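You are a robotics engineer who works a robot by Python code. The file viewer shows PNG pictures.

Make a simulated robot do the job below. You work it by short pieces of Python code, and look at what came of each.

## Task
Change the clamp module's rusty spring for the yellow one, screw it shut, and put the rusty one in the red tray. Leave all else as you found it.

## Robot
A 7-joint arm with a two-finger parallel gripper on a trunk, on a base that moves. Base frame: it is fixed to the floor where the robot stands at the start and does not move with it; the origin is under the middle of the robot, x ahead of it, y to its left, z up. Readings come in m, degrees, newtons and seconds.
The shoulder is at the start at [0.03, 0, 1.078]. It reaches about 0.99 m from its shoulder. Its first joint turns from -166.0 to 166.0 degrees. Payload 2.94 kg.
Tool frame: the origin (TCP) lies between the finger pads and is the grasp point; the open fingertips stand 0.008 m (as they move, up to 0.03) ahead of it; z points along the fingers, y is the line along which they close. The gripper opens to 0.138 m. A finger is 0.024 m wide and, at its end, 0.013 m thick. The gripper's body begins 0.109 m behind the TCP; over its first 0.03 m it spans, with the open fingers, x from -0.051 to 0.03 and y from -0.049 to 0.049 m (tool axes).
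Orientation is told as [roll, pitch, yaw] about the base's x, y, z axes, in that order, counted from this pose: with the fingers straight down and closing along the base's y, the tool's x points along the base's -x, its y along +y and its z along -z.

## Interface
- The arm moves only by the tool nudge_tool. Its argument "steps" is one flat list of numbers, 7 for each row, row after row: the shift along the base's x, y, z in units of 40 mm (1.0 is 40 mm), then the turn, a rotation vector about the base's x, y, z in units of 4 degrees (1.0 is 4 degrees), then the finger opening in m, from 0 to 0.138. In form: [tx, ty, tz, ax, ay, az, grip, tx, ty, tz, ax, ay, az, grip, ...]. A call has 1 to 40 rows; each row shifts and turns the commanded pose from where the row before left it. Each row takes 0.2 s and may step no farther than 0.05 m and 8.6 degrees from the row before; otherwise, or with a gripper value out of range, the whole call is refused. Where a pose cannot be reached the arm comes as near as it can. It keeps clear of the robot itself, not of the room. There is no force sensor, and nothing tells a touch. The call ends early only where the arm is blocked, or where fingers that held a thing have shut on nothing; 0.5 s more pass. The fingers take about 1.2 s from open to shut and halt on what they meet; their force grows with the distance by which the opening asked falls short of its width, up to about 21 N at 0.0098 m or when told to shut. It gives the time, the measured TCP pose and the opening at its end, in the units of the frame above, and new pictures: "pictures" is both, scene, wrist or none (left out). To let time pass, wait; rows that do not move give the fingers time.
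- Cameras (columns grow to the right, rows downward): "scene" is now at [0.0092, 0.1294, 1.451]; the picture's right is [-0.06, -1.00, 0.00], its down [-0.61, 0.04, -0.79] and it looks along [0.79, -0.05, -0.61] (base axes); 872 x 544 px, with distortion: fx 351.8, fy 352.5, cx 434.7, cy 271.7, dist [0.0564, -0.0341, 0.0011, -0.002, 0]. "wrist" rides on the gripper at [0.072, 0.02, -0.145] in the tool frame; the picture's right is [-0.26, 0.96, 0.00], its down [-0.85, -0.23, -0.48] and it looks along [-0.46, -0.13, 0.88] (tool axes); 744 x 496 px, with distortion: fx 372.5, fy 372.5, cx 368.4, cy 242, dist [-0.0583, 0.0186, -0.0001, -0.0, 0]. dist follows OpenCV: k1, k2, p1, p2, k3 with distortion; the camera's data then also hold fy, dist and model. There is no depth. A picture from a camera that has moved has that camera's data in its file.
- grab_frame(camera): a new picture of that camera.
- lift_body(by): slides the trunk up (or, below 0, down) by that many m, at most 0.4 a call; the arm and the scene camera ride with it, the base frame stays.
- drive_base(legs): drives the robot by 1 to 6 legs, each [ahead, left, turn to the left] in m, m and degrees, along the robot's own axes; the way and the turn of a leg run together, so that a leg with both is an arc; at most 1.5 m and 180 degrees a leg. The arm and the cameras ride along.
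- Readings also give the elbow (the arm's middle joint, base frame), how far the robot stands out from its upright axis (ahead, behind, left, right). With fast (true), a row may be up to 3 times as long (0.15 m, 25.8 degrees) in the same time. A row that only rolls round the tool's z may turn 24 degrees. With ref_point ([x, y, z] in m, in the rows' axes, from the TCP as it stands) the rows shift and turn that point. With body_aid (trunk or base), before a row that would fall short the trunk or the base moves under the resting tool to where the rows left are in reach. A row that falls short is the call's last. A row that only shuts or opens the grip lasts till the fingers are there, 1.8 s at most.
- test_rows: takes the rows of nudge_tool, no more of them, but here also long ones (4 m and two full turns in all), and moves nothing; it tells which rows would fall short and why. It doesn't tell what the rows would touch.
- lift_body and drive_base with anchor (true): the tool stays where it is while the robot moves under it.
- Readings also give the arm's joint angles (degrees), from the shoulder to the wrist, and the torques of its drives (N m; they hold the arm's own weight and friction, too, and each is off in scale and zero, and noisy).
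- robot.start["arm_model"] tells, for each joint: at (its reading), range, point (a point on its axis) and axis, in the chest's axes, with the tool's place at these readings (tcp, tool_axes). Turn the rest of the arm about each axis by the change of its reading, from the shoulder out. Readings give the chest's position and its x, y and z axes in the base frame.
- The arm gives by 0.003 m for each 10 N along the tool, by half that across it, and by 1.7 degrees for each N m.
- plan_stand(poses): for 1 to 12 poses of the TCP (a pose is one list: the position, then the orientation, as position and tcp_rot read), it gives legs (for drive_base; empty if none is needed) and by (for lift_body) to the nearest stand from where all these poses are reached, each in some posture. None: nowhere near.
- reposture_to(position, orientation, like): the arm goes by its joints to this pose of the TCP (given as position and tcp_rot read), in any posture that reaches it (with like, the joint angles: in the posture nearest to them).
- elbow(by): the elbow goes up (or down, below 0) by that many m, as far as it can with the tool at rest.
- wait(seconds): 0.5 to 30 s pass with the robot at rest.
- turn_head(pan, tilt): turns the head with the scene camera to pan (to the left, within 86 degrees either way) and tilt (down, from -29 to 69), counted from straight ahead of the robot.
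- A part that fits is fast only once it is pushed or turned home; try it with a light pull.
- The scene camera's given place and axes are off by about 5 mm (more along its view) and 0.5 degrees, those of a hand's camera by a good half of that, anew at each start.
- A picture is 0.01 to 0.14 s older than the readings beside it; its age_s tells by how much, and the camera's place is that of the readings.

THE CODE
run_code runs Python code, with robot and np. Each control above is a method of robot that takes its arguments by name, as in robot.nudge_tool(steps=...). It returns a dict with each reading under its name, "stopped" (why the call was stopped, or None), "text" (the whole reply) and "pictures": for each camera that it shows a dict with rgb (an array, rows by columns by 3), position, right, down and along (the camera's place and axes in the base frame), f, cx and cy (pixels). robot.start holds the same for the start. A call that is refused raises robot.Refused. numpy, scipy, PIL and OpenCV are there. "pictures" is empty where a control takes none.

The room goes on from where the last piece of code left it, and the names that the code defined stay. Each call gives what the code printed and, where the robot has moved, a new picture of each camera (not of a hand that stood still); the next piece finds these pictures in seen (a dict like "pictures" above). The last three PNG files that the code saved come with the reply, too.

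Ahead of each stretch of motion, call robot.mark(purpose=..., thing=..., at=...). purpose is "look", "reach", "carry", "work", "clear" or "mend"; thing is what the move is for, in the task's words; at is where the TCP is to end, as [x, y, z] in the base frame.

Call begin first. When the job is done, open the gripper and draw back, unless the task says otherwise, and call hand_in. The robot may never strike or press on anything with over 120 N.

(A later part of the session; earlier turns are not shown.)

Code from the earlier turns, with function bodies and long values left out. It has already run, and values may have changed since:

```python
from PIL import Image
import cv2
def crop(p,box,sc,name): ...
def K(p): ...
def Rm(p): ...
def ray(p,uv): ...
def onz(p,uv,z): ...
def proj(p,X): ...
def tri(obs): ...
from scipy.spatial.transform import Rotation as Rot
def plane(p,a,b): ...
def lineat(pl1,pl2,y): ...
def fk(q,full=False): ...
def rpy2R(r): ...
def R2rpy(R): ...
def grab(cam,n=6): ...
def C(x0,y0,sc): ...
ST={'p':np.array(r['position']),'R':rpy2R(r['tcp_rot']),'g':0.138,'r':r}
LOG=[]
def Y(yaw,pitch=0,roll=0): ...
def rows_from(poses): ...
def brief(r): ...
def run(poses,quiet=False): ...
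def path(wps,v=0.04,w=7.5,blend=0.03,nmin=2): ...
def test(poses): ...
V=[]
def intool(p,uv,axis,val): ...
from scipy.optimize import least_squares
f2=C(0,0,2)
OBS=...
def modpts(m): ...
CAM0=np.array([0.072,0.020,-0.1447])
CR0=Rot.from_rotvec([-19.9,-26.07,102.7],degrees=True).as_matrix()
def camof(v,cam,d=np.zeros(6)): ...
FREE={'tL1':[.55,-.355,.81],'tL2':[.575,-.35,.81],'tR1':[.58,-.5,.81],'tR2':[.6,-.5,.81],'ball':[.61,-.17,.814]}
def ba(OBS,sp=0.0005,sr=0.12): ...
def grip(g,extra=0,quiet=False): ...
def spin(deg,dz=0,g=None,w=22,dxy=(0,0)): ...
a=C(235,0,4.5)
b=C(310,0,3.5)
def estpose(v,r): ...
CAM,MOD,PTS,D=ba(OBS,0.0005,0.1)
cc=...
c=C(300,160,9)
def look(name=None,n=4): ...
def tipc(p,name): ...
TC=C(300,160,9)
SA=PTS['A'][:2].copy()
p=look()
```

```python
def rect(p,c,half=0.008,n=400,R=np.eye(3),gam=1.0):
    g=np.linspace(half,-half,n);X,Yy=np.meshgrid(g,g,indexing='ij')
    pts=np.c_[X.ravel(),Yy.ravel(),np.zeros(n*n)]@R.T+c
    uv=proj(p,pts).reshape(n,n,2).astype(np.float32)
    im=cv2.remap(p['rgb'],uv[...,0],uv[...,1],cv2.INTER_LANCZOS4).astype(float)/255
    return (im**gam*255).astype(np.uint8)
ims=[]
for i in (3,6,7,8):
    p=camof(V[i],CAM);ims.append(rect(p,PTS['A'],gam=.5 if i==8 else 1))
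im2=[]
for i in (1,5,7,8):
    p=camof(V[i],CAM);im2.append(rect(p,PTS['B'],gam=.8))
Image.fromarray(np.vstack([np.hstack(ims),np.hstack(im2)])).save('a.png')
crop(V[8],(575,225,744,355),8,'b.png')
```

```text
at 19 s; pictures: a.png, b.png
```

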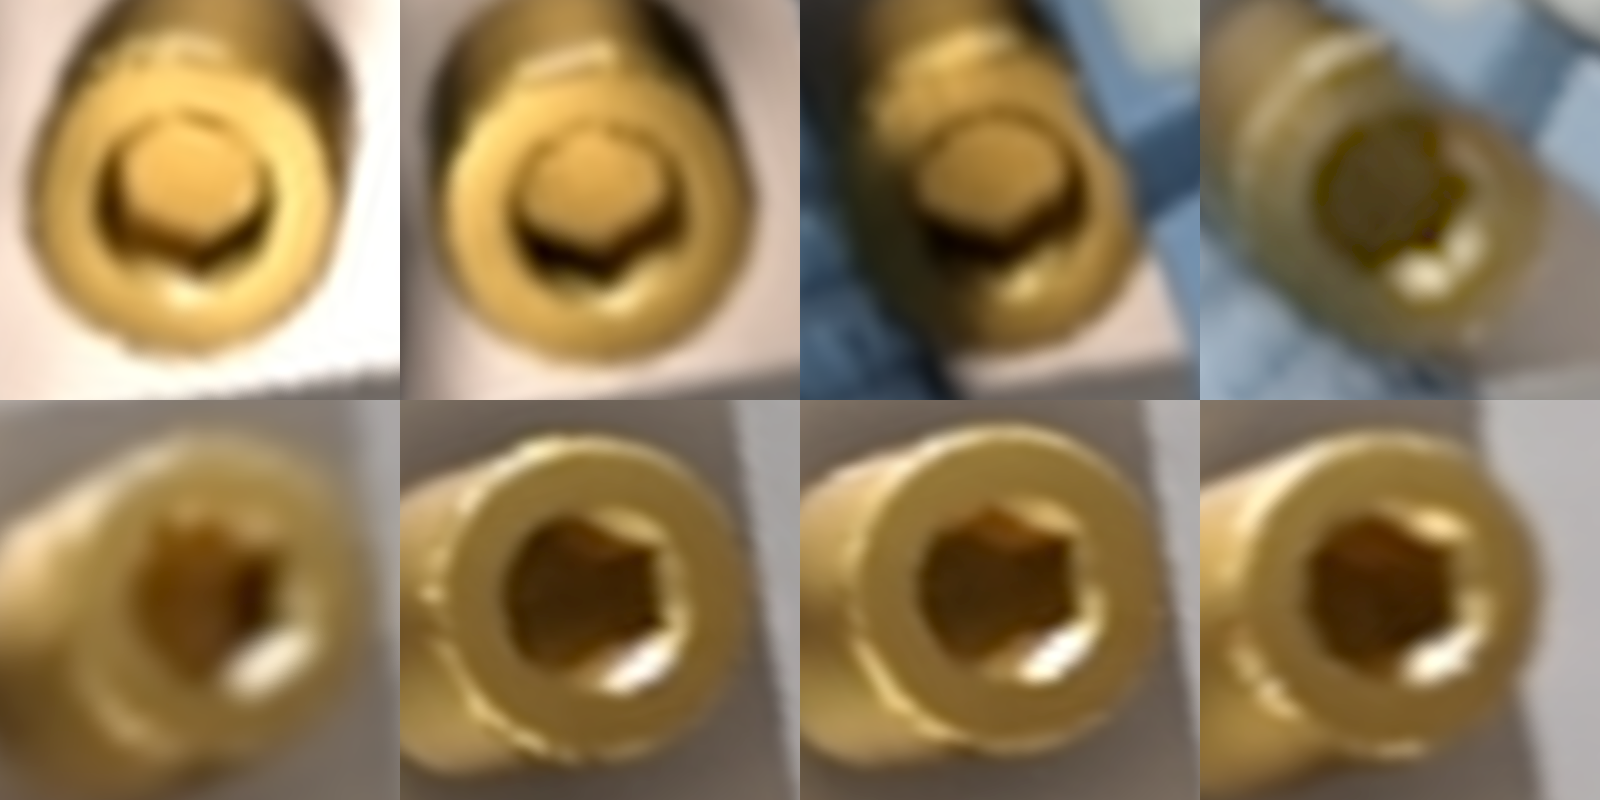

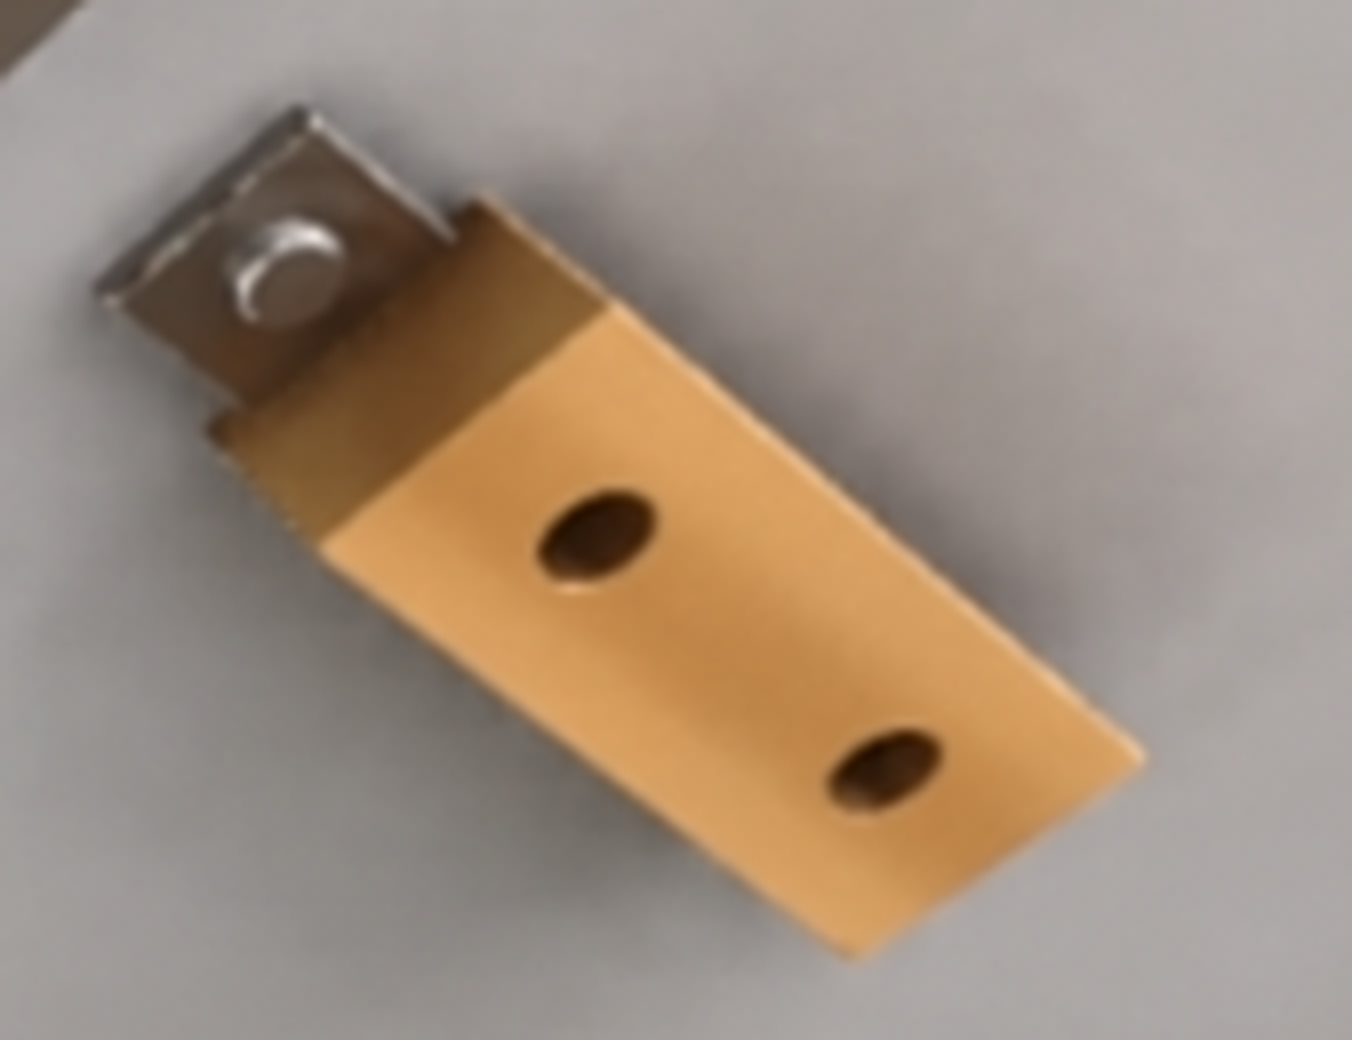

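```python
ps=spin(270,dz=0.0012,w=18);test(ps)
run(ps)
p=look('b.png');tipc(p,'a.png')
```

```text
every row is in reach
t 23.1 pos [0.5275, -0.3918, 0.8837] rot [0.0, 0.0, 150.2] g 0.0128 stopped None
  q [21.5, 14.2, 14.8, 130.5, -6.1, 35.9, -152.6] tau [-1.83, -10.65, 1.12, -6.98, 0.34, 0.1, 0.0] chest [0.1492, -0.3415, 1.0786]
  cmd [ 0.5277 -0.3914  0.8837] [  0.   0. 150.] err mm [-0.2 -0.4  0. ]
view 9 est-cmd mm [-0.9 -0.2  0.1]
at 23 s; pictures: scene, wrist, b.png, a.png
```

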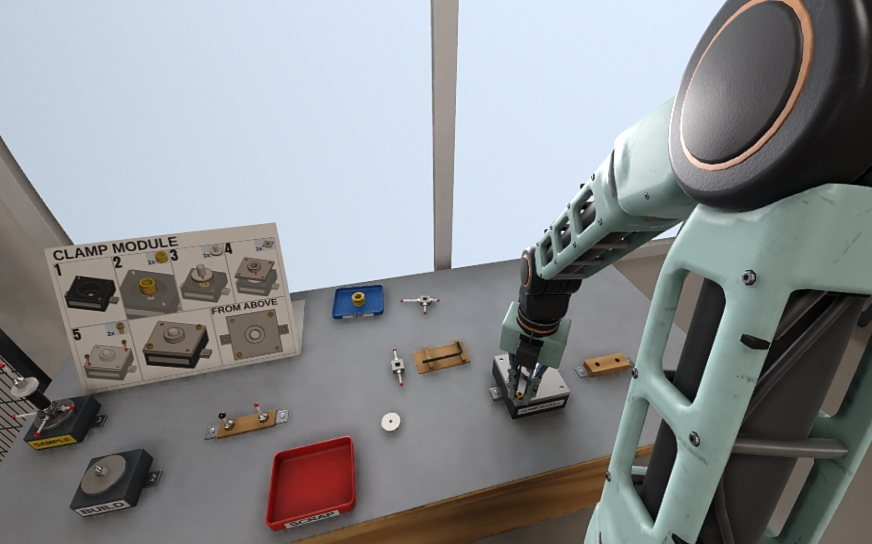

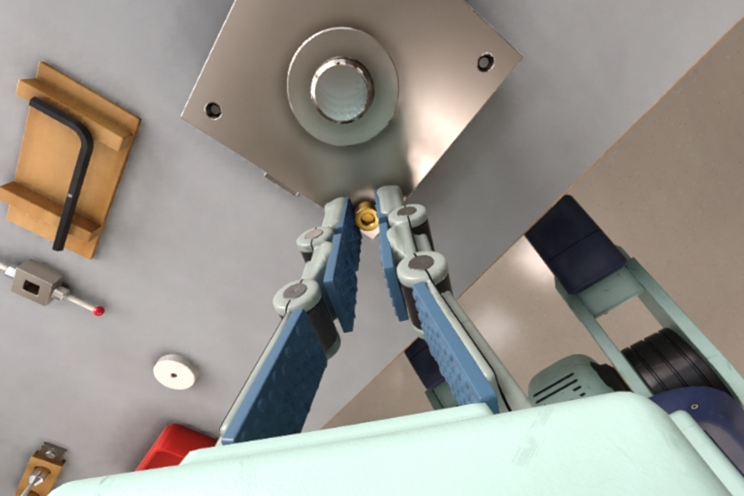

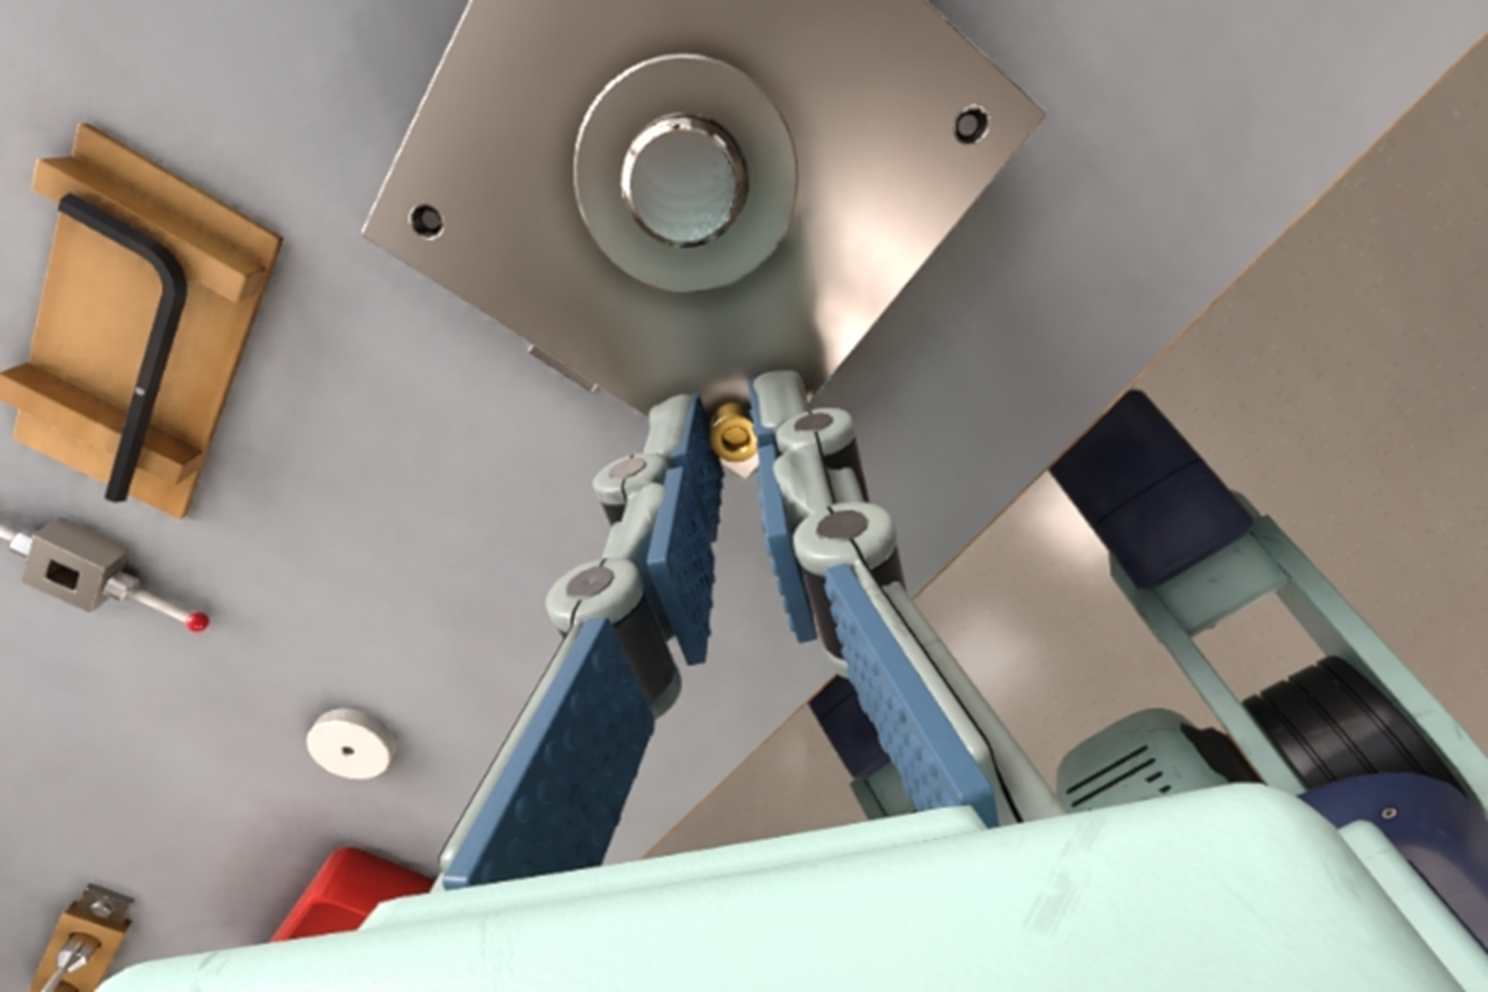

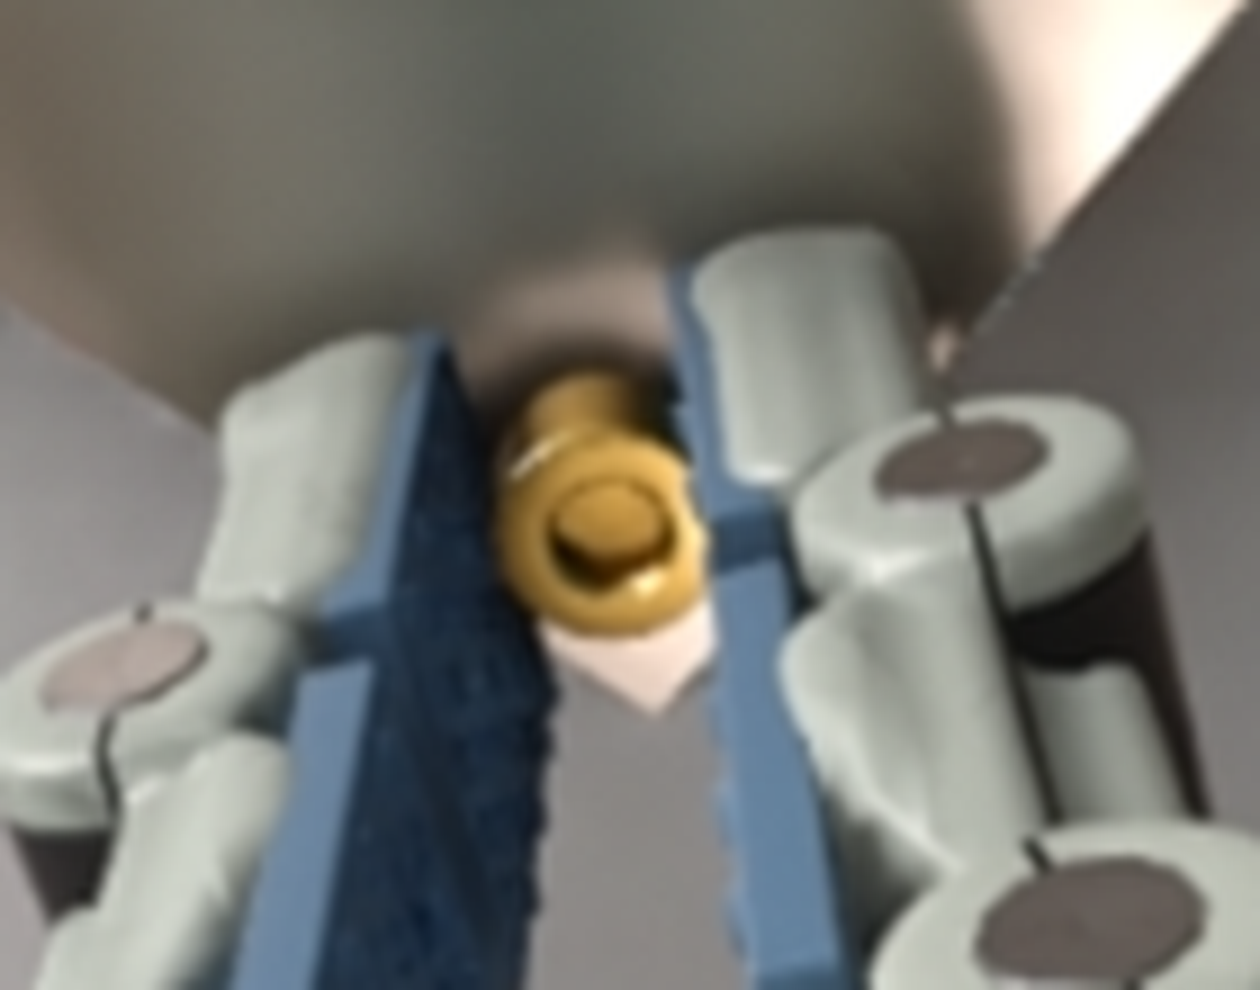

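```python
def sample(im,uv):
    return cv2.remap(im,uv[...,0].astype(np.float32),uv[...,1].astype(np.float32),cv2.INTER_CUBIC)
def fingermask(v):
    m=np.zeros((496,744),np.uint8);g=v['g']*1000
    cv2.fillPoly(m,[np.array([(0,470),(180,435),(280-g,270),(318-g,195),(360,186),(395+g,172),(440+g,240),(545+g,385),(744,370),(744,496),(0,496)],np.int32)],1);return m
def edgepts(p,X,T,rng=4,mask=None,thr=6):
    """X: 3D pts on an edge, T: tangent; returns X, normal px, measured px"""
    uv=proj(p,X);t=proj(p,X+T*1e-3)-uv;t/=np.linalg.norm(t,axis=1)[:,None];n=np.c_[-t[:,1],t[:,0]]
    im=p['rgb'].astype(np.float32);ds=np.arange(-rng,rng+.01,.125)
    ok=(uv[:,0]>4)&(uv[:,0]<739)&(uv[:,1]>4)&(uv[:,1]<491)
    if mask is not None: ok&=mask[np.clip(uv[:,1].astype(int),0,495),np.clip(uv[:,0].astype(int),0,743)]==0
    pr=np.mean([sample(im,uv[:,None]+ds[None,:,None]*n[:,None]+k*t[:,None]) for k in(-1.5,-.5,.5,1.5)],0)
    g=np.linalg.norm(pr[:,8:]-pr[:,:-8],axis=2);j=g.argmax(1);ok&=(g.max(1)>thr)&(j>0)&(j<g.shape[1]-1)
    return X[ok],n[ok],(uv+ds[4:-4][j][:,None]*n)[ok]
def coveredges(z=None,m=None,h=None):
    m=MOD if m is None else m;z=m[3]-.0003 if z is None else z;h=m[4] if h is None else h
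    R=Rot.from_euler('z',m[2],degrees=True).as_matrix();X=[];T=[]
    for k in range(4):
        Rk=R@Rot.from_euler('z',90*k,degrees=True).as_matrix()
        for a in np.linspace(-.95,.95,40): X.append(Rk@[h,a*h,0]+[m[0],m[1],z]);T.append(Rk@[0,1,0])
    return np.array(X),np.array(T)
def refine(i,X=None,T=None,extra=[],show=None,sr=0.15):
    v=V[i];d=np.zeros(6)
    if X is None: X,T=coveredges()
    for rng in (5,2.5,2):
        Xo,n,m=edgepts(camof(v,CAM,d),X,T,rng,fingermask(v))
        def res(x):
            p=camof(v,CAM,x);o=[((proj(p,Xo)-m)*n).sum(1)/1.0]
            for P3,uv in extra:o.append((proj(p,P3)[0]-uv)/.3)
            return np.r_[np.concatenate(o),x[:3]/.001,x[3:]/np.radians(sr)]
        so=least_squares(res,d,loss='soft_l1',f_scale=.5,x_scale='jac');d=so.x
    p=camof(v,CAM,d);v['d']=d
    print('refine',i,'n',len(Xo),'med',np.median(np.abs(so.fun[:len(Xo)])).round(2),'d',(d[:3]*1e3).round(2),np.degrees(d[3:]).round(2),'tcp',p['tp'],'rpy',R2rpy(p['tR']).round(2))
    return p
def onaxis(p,uv,xy):
    o,d=ray(p,uv);t=(np.array(xy)-o[:2])@d[:2]/(d[:2]@d[:2]);X=o+t*d;return X[2].round(5),((X[:2]-xy)*1e3).round(2)
for i,uv in [(3,TC(602,474)),(6,TC(617,528)),(7,TC(611,531)),(8,TC(611,533)),(9,TC(610,535))]:
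    p=refine(i);print('   head z',onaxis(p,uv,SA))
print(proj(p,PTS['cFL']),TC(657,721))
```

```text
refine 3 n 85 med 0.35 d [ 0.1  -0.48 -0.37] [ 0.02  0.08 -0.14] tcp [ 0.5276 -0.3919  0.8906] rpy [   0.02   -0.24 -179.97]
   head z (np.float64(0.85893), array([0.02, 0.08]))
refine 6 n 102 med 0.27 d [ 0.67 -0.15  0.09] [0.03 0.08 0.07] tcp [ 0.5279 -0.3913  0.8832] rpy [  -0.19   -0.06 -149.97]
   head z (np.float64(0.85844), array([ 0.02, -0.08]))
refine 7 n 102 med 0.32 d [ 0.11 -0.11 -0.2 ] [ 0.06  0.19 -0.02] tcp [ 0.5281 -0.3915  0.8826] rpy [  -0.16   -0.08 -150.06]
   head z (np.float64(0.85795), array([ 0.01, -0.03]))
refine 8 n 102 med 0.14 d [ 0.17 -0.03  0.4 ] [-0.02 -0.01 -0.01] tcp [ 0.528  -0.3913  0.8823] rpy [   0.13   -0.3  -120.12]
   head z (np.float64(0.8583), array([ 0.05, -0.05]))
refine 9 n 80 med 0.12 d [ 0.69  0.16 -0.82] [ 0.01  0.   -0.07] tcp [ 0.5275 -0.3914  0.883 ] rpy [  0.01   0.02 150.08]
   head z (np.float64(0.85964), array([-0., -0.]))
[[372.3156 239.4599]] (372.5, 239.61111111111111)
at 23 s; pictures: none, as the robot has not moved
```

```python
def seq(*fs):
    """chain pose generators without moving"""
    keep=dict(ST);out=[]
    for f in fs:
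        ps=f();out+=ps;ST['p'],ST['R'],ST['g']=np.array(ps[-1][0]),ps[-1][1],ps[-1][2]
    ST.update(keep);return out
def G(g): return lambda:[(ST['p'],ST['R'],g)]
ps=seq(G(0.022),lambda:spin(-348,dz=-0.0003,w=23.5),G(0.0))
test(ps);run(ps)
ps=spin(360,dz=0.0022,w=20);test(ps);run(ps)
p=look();tipc(p,'a.png');p=refine(len(V)-1)
```

```text
every row is in reach
t 27.9 pos [0.5264, -0.3907, 0.8844] rot [-0.2, -0.1, 162.0] g 0.0132 stopped None
  q [-41.0, 22.0, -55.2, 130.4, 28.6, 40.3, 163.1] tau [-1.94, -7.25, -1.71, -6.05, 0.37, 0.12, 0.0] chest [0.1489, -0.3415, 1.0787]
  cmd [ 0.5277 -0.3914  0.8834] [  0.   0. 162.] err mm [-1.3  0.7  1. ]
every row is in reach
t 32.2 pos [0.5256, -0.3913, 0.8855] rot [0.1, 0.0, 162.5] g 0.0132 stopped None
  q [20.7, 13.8, 14.1, 130.5, -6.0, 36.3, -164.8] tau [-1.48, -8.8, 1.55, -6.26, 0.42, 0.2, -0.08] chest [0.1498, -0.3418, 1.0784]
  cmd [ 0.5277 -0.3914  0.8856] [  0.   0. 162.] err mm [-2.1  0.1 -0.1]
view 10 est-cmd mm [-1.4  0.2  0.1]
refine 10 n 84 med 0.24 d [ 0.92 -0.04  0.33] [ 0.03  0.01 -0.14] tcp [ 0.5272 -0.3912  0.8861] rpy [  0.16  -0.01 162.35]
at 32 s; pictures: scene, wrist, a.png
```

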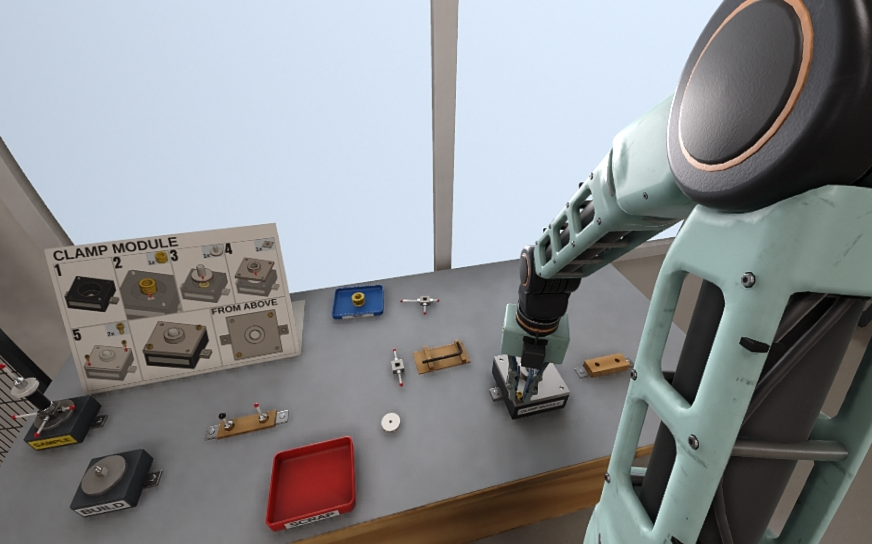

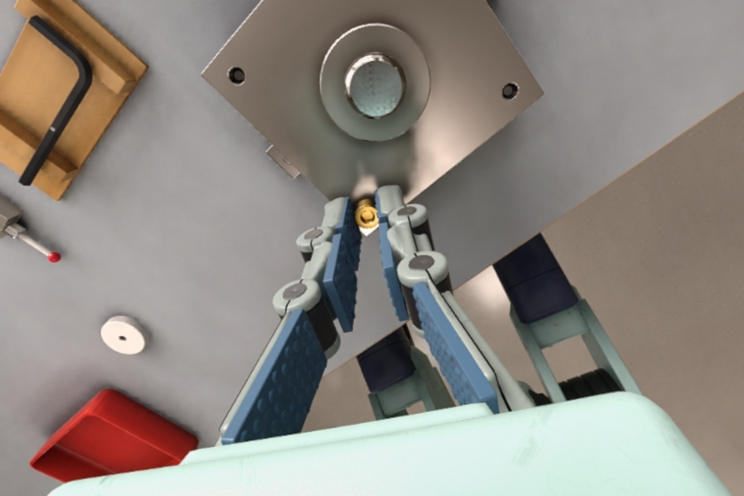

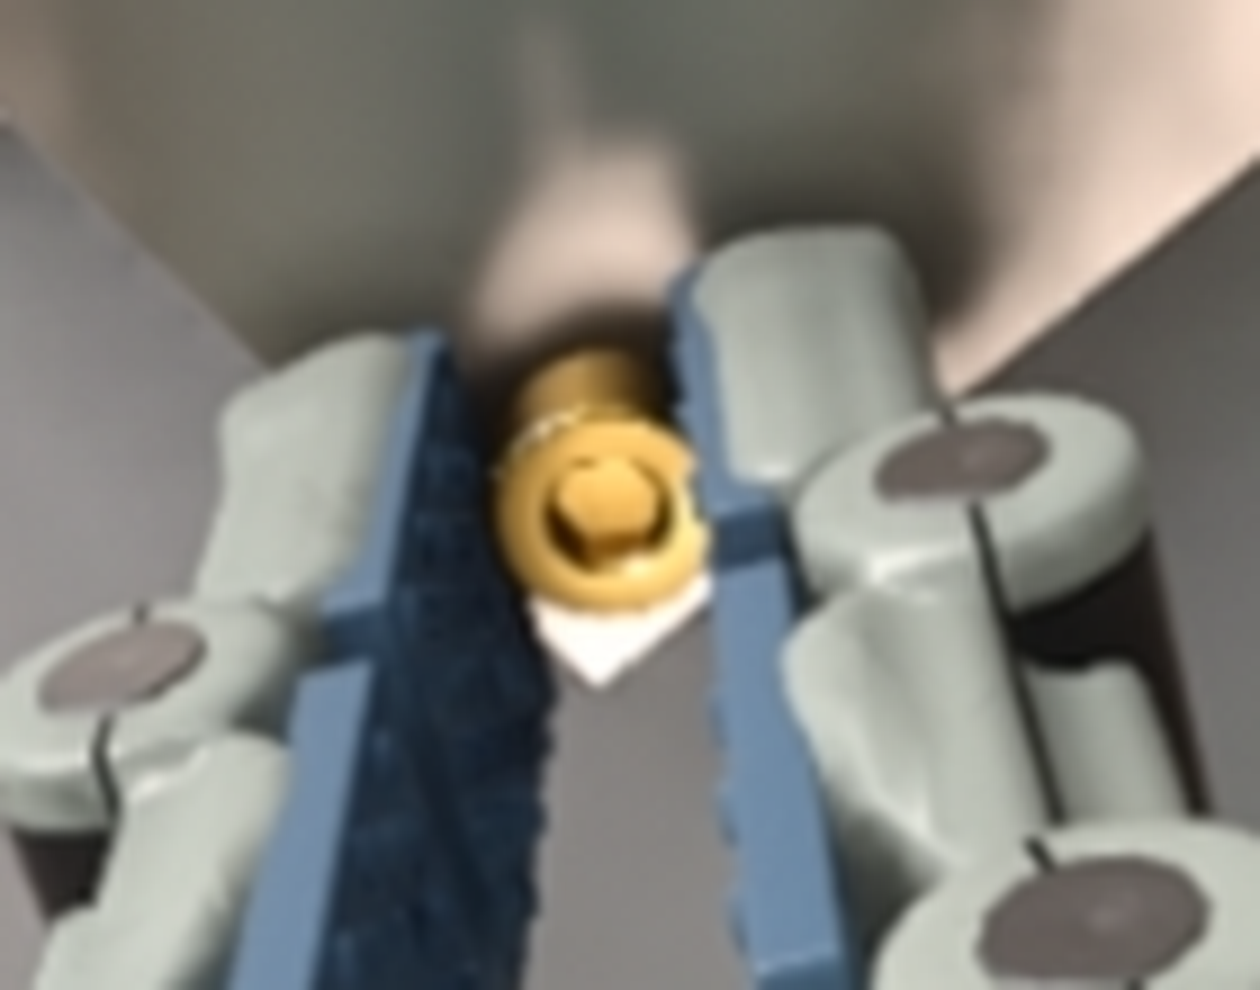

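```python
print('head z',onaxis(p,TC(608,514),SA),proj(p,PTS['cFL']),TC(598,693))
run(path([(ST['p']+[0,0,0.0025],None,None)],v=0.003))
p=look();tipc(p,'a.png');p=refine(len(V)-1)
```

```text
head z (np.float64(0.86089), array([0.07, 0.11])) [[365.807  236.4191]] (365.94444444444446, 236.5)
t 32.9 pos [0.5256, -0.3913, 0.8855] rot [0.1, -0.1, 162.4] g 0.0132 stopped None
  q [20.8, 13.8, 14.2, 130.4, -5.9, 36.4, -164.9] tau [-0.74, -10.31, 0.88, -7.51, 0.14, 0.27, -0.05] chest [0.1501, -0.3417, 1.0783]
  cmd [ 0.5277 -0.3914  0.8881] [  0.   0. 162.] err mm [-2.1  0.1 -2.6]
view 11 est-cmd mm [-1.3  0.3 -2.3]
refine 11 n 84 med 0.27 d [ 0.83 -0.1   0.36] [ 0.03  0.01 -0.12] tcp [ 0.5273 -0.3912  0.8861] rpy [  0.15  -0.09 162.25]
at 33 s; pictures: scene, wrist, a.png
```

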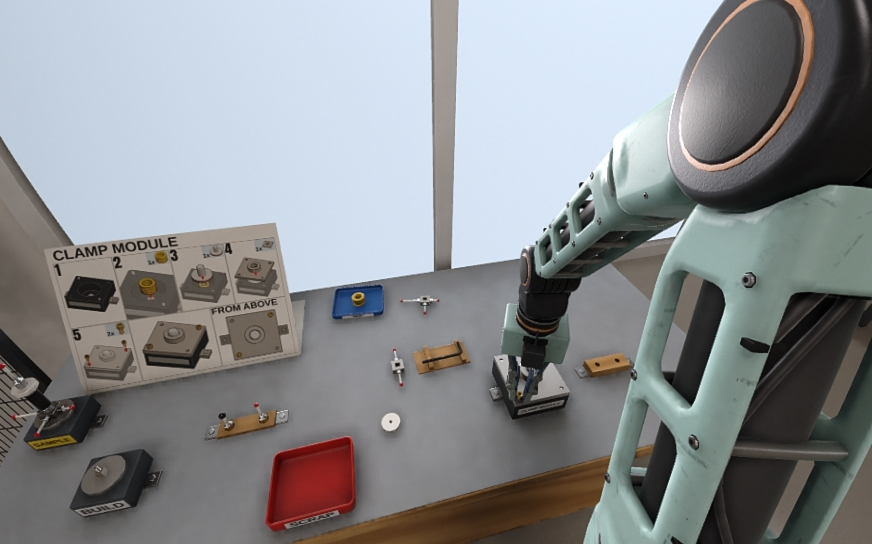

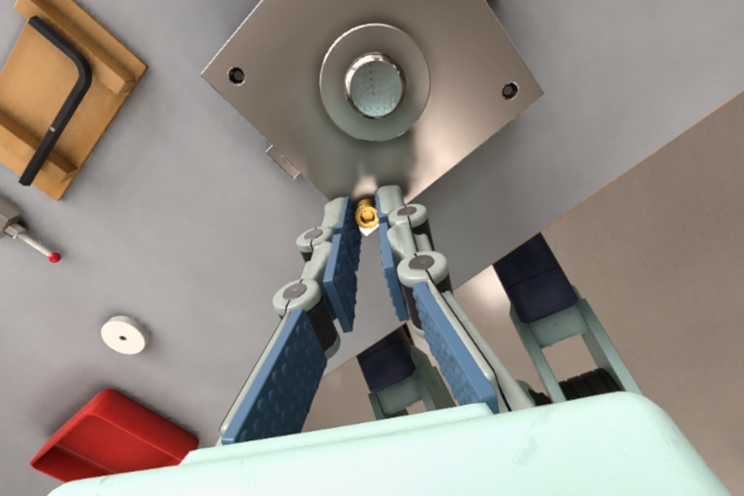

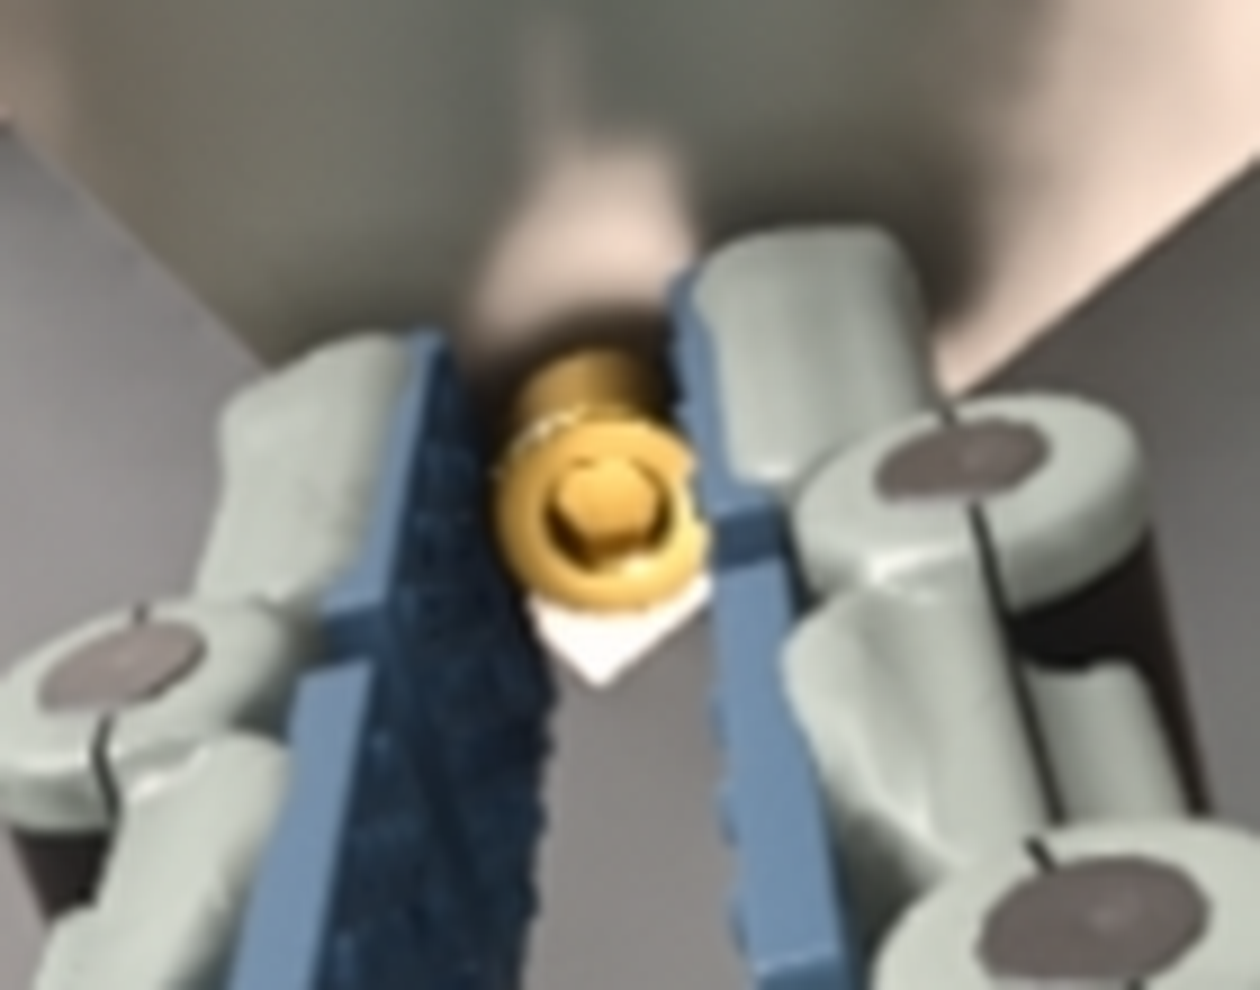

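```python
def unstroke(xy,zg,back=-360,deg=360,pull=0.0025):
    d=np.array(xy)-ST['p'][:2]
    r0=run(seq(G(0.022),lambda:spin(back,dz=zg-ST['p'][2],w=23.5,dxy=d),G(0.0)))
    assert 0.011<r0['grip_width']<0.015
    look()
    r1=run(seq(lambda:spin(deg,dz=0.00125*deg/360,w=20),lambda:path([(ST['p']+[0,0,pull],None,None)],v=0.003)))
    p=look();tipc(p,'a.png');p0=refine(len(V)-2);p=refine(len(V)-1)
    print('rise mm',(p['tp'][2]-p0['tp'][2])*1e3,(r1['position'][2]-r0['position'][2])*1e3)
    return p
p=unstroke(SA,0.8835)
```

```text
t 38.6 pos [0.5268, -0.3907, 0.8849] rot [-0.2, 0.1, 162.1] g 0.0132 stopped None
  q [-40.4, 21.7, -54.6, 130.4, 28.2, 40.1, 163.2] tau [-0.65, -5.86, -1.77, -5.19, 0.04, -0.06, -0.08] chest [0.1495, -0.3415, 1.0787]
  cmd [ 0.5277 -0.3914  0.8835] [  0.   0. 162.] err mm [-0.9  0.7  1.4]
view 12 est-cmd mm [-0.6  0.4  2.2]
t 43.1 pos [0.5269, -0.3915, 0.8879] rot [-0.2, 0.2, 162.1] g 0.0132 stopped None
  q [22.4, 13.7, 15.5, 130.6, -5.8, 36.2, -165.0] tau [-0.93, -8.82, 0.33, -4.93, -0.07, 0.53, 0.04] chest [0.15, -0.3416, 1.0784]
  cmd [ 0.5277 -0.3914  0.8872] [  0.   0. 162.] err mm [-0.8 -0.1  0.7]
view 13 est-cmd mm [-0.7 -0.4 -0.4]
refine 12 n 84 med 0.38 d [ 0.34 -0.33 -0.3 ] [ 0.01  0.01 -0.21] tcp [ 0.5275 -0.3913  0.8854] rpy [ -0.21  -0.01 161.86]
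refine 13 n 85 med 0.37 d [ 0.34  0.36 -0.27] [ 0.05  0.03 -0.12] tcp [ 0.5274 -0.3914  0.8866] rpy [ -0.21   0.14 162.02]
rise mm 1.275040053792309 3.0000000000000027
at 43 s; pictures: scene, wrist, a.png
```

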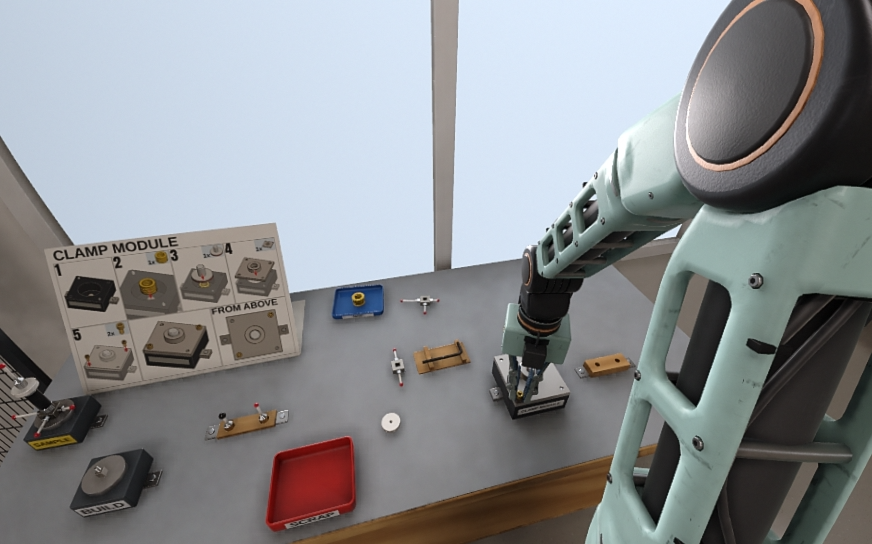

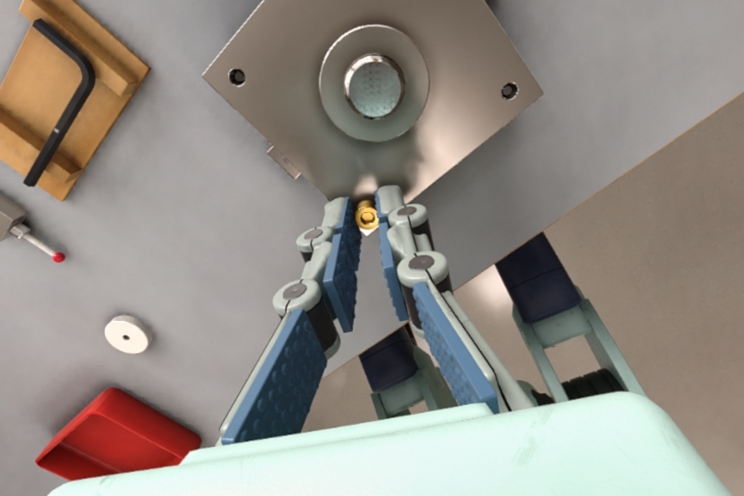

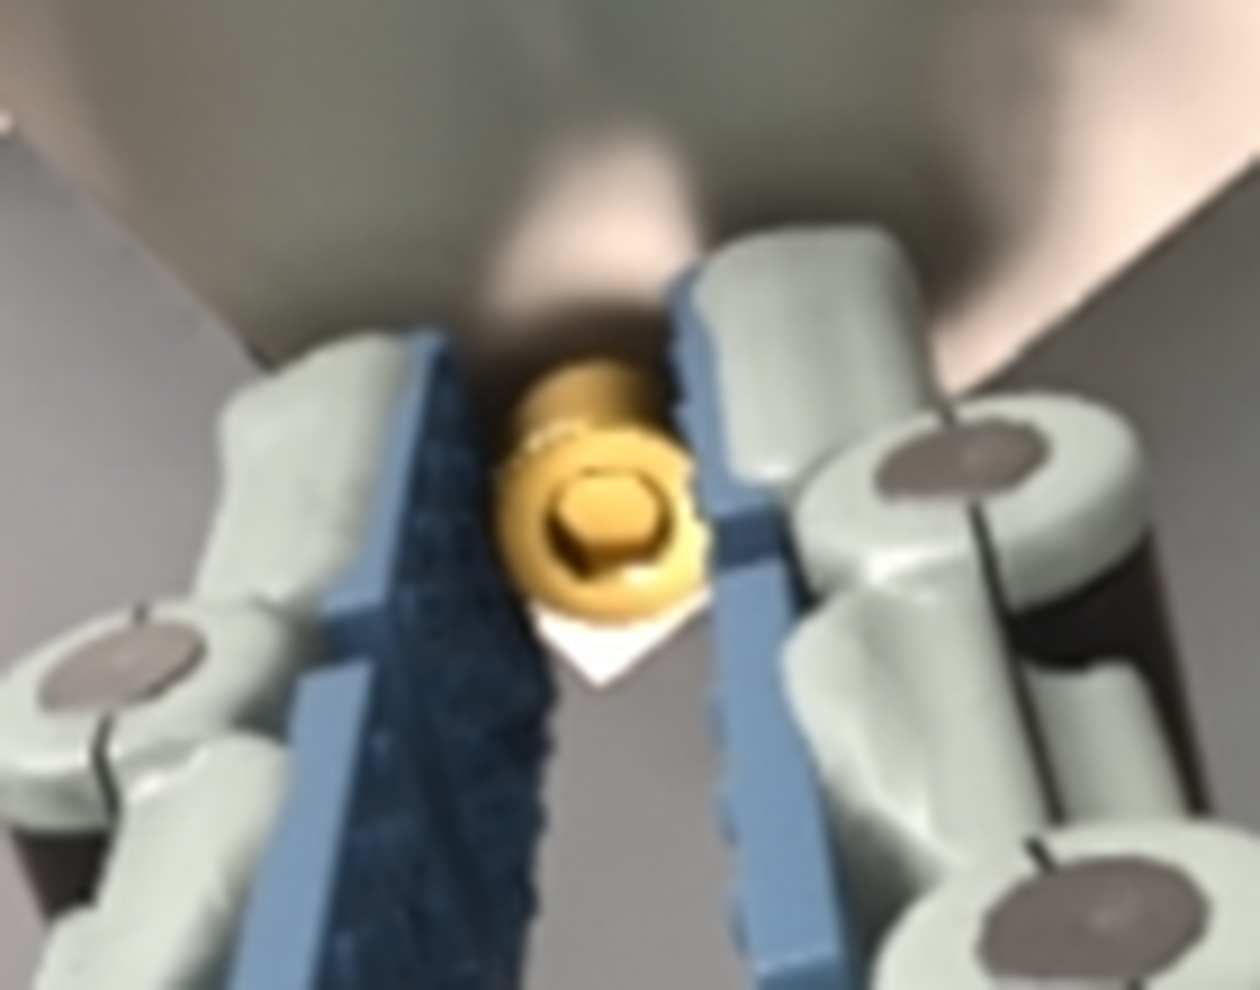

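```python
print('head z',onaxis(p,TC(610,525),SA))
p=unstroke(SA,0.8838)
```

```text
head z (np.float64(0.86229), array([0.02, 0.04]))
t 48.1 pos [0.5274, -0.3906, 0.8856] rot [0.1, 0.0, 162.0] g 0.0132 stopped None
  q [-41.2, 21.8, -55.0, 130.5, 27.9, 40.0, 163.9] tau [-1.42, -7.39, -1.79, -6.05, 0.25, 0.12, -0.08] chest [0.1496, -0.3417, 1.0781]
  cmd [ 0.5277 -0.3914  0.8838] [  0.   0. 162.] err mm [-0.3  0.8  1.8]
view 14 est-cmd mm [-0.8  0.9  1.1]
t 52.7 pos [0.5274, -0.3905, 0.8858] rot [-0.1, 0.1, 162.6] g 0.0128 stopped None
  q [23.9, 13.8, 17.3, 130.6, -6.8, 36.2, -164.4] tau [-0.65, -10.0, 0.66, -5.79, 0.13, 0.81, -0.04] chest [0.1507, -0.341, 1.079]
  cmd [ 0.5277 -0.3914  0.8875] [  0.   0. 162.] err mm [-0.3  0.9 -1.7]
view 15 est-cmd mm [-0.1  0.  -1.5]
refine 14 n 84 med 0.26 d [ 0.05 -0.51 -0.14] [ 0.01  0.03 -0.2 ] tcp [ 0.527  -0.391   0.8848] rpy [  0.15  -0.04 161.8 ]
refine 15 n 86 med 0.32 d [ 0.12 -0.16 -0.06] [ 0.03  0.02 -0.13] tcp [ 0.5278 -0.3915  0.886 ] rpy [ -0.09   0.05 162.46]
rise mm 1.208321712659055 0.19999999999997797
at 53 s; pictures: scene, wrist, a.png
```

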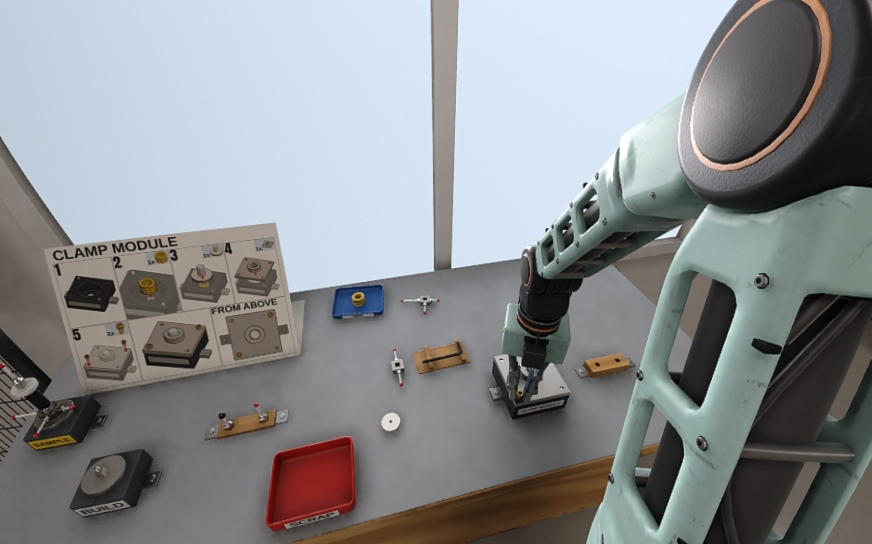

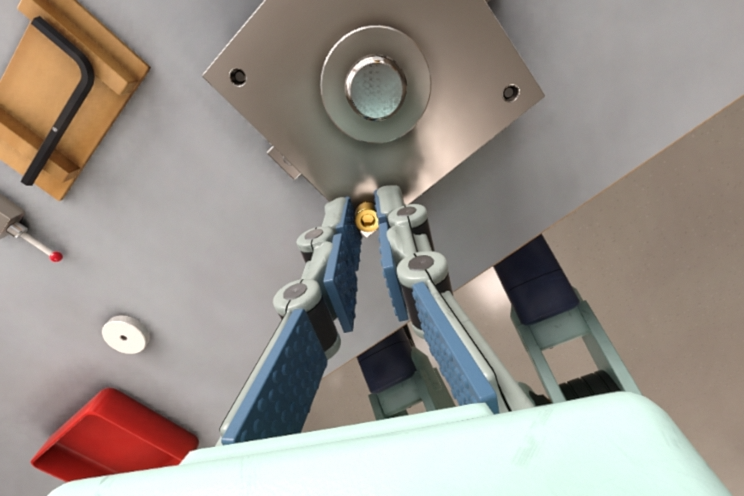

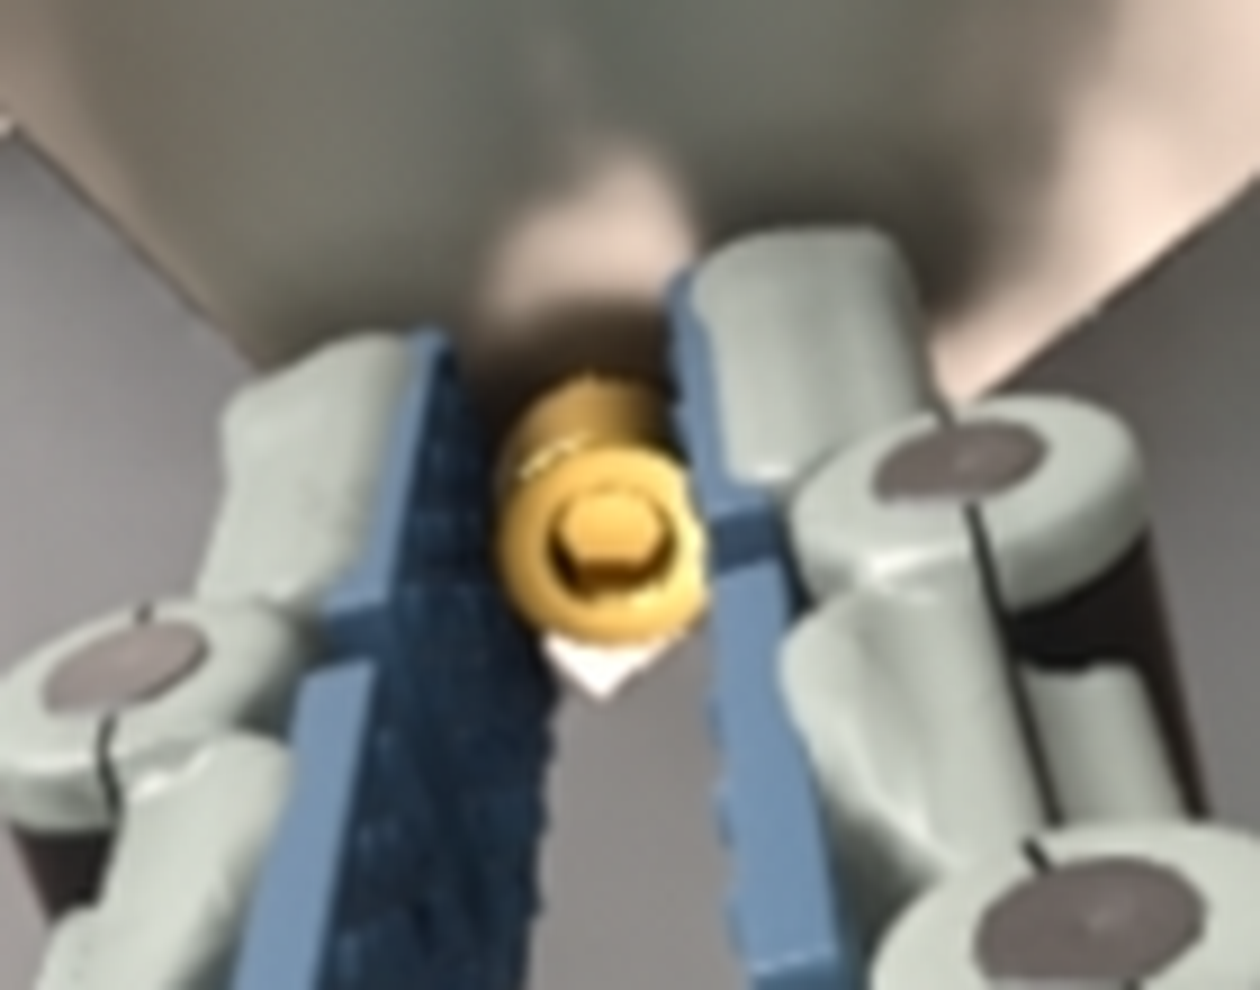

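```python
print('head z',onaxis(p,TC(612,546),SA))
totA=1380
def unstroke(xy,zg,back=-360,deg=360,pull=0.0025):
    d=np.array(xy)-ST['p'][:2]
    r0=run(seq(G(0.022),lambda:spin(back,dz=zg-ST['p'][2],w=23.5,dxy=d),G(0.0)))
    assert 0.011<r0['grip_width']<0.015
    look()
    fs=[lambda:spin(deg,dz=0.00125*deg/360,w=20)]
    if pull: fs.append(lambda:path([(ST['p']+[0,0,pull],None,None)],v=0.003))
    r1=run(seq(*fs))
    p=look();tipc(p,'a.png');p0=refine(len(V)-2);p=refine(len(V)-1)
    rise=(p['tp'][2]-p0['tp'][2])*1e3;print('rise mm',rise)
    return p,rise
for zg in (0.8850,0.8862):
    p,rise=unstroke(SA,zg);totA+=360;print('TOTAL',totA)
    if not 0.8<rise<1.8: break
```

```text
head z (np.float64(0.86362), array([0.03, 0.04]))
t 57.7 pos [0.5261, -0.3905, 0.8863] rot [-0.1, -0.2, 161.9] g 0.0128 stopped None
  q [-40.8, 21.6, -54.9, 130.3, 27.7, 40.5, 163.9] tau [-1.21, -6.91, -1.98, -5.73, 0.03, 0.1, -0.07] chest [0.149, -0.3418, 1.0783]
  cmd [ 0.5277 -0.3914  0.885 ] [  0.   0. 162.] err mm [-1.6  0.9  1.3]
view 16 est-cmd mm [-1.5  0.3  0.9]
t 62.4 pos [0.5277, -0.3904, 0.8908] rot [0.0, -0.1, 161.9] g 0.0128 stopped None
  q [23.2, 13.2, 16.6, 130.1, -6.2, 37.5, -164.2] tau [-0.69, -8.33, 0.39, -6.27, 0.02, 0.12, -0.03] chest [0.149, -0.3417, 1.0783]
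  cmd [ 0.5277 -0.3914  0.8887] [  0.   0. 162.] err mm [-0.   1.   2.1]
view 17 est-cmd mm [-0.4  0.1  2.4]
refine 16 n 83 med 0.37 d [ 0.95 -0.05  0.04] [ 0.02  0.01 -0.29] tcp [ 0.5272 -0.3911  0.8859] rpy [ -0.11  -0.21 161.64]
refine 17 n 86 med 0.26 d [-0.28  0.42 -0.1 ] [ 0.04  0.04 -0.12] tcp [ 0.527  -0.3909  0.891 ] rpy [  0.03  -0.15 161.79]
rise mm 5.0980861383408405
TOTAL 1740
at 62 s; pictures: scene, wrist, a.png
```

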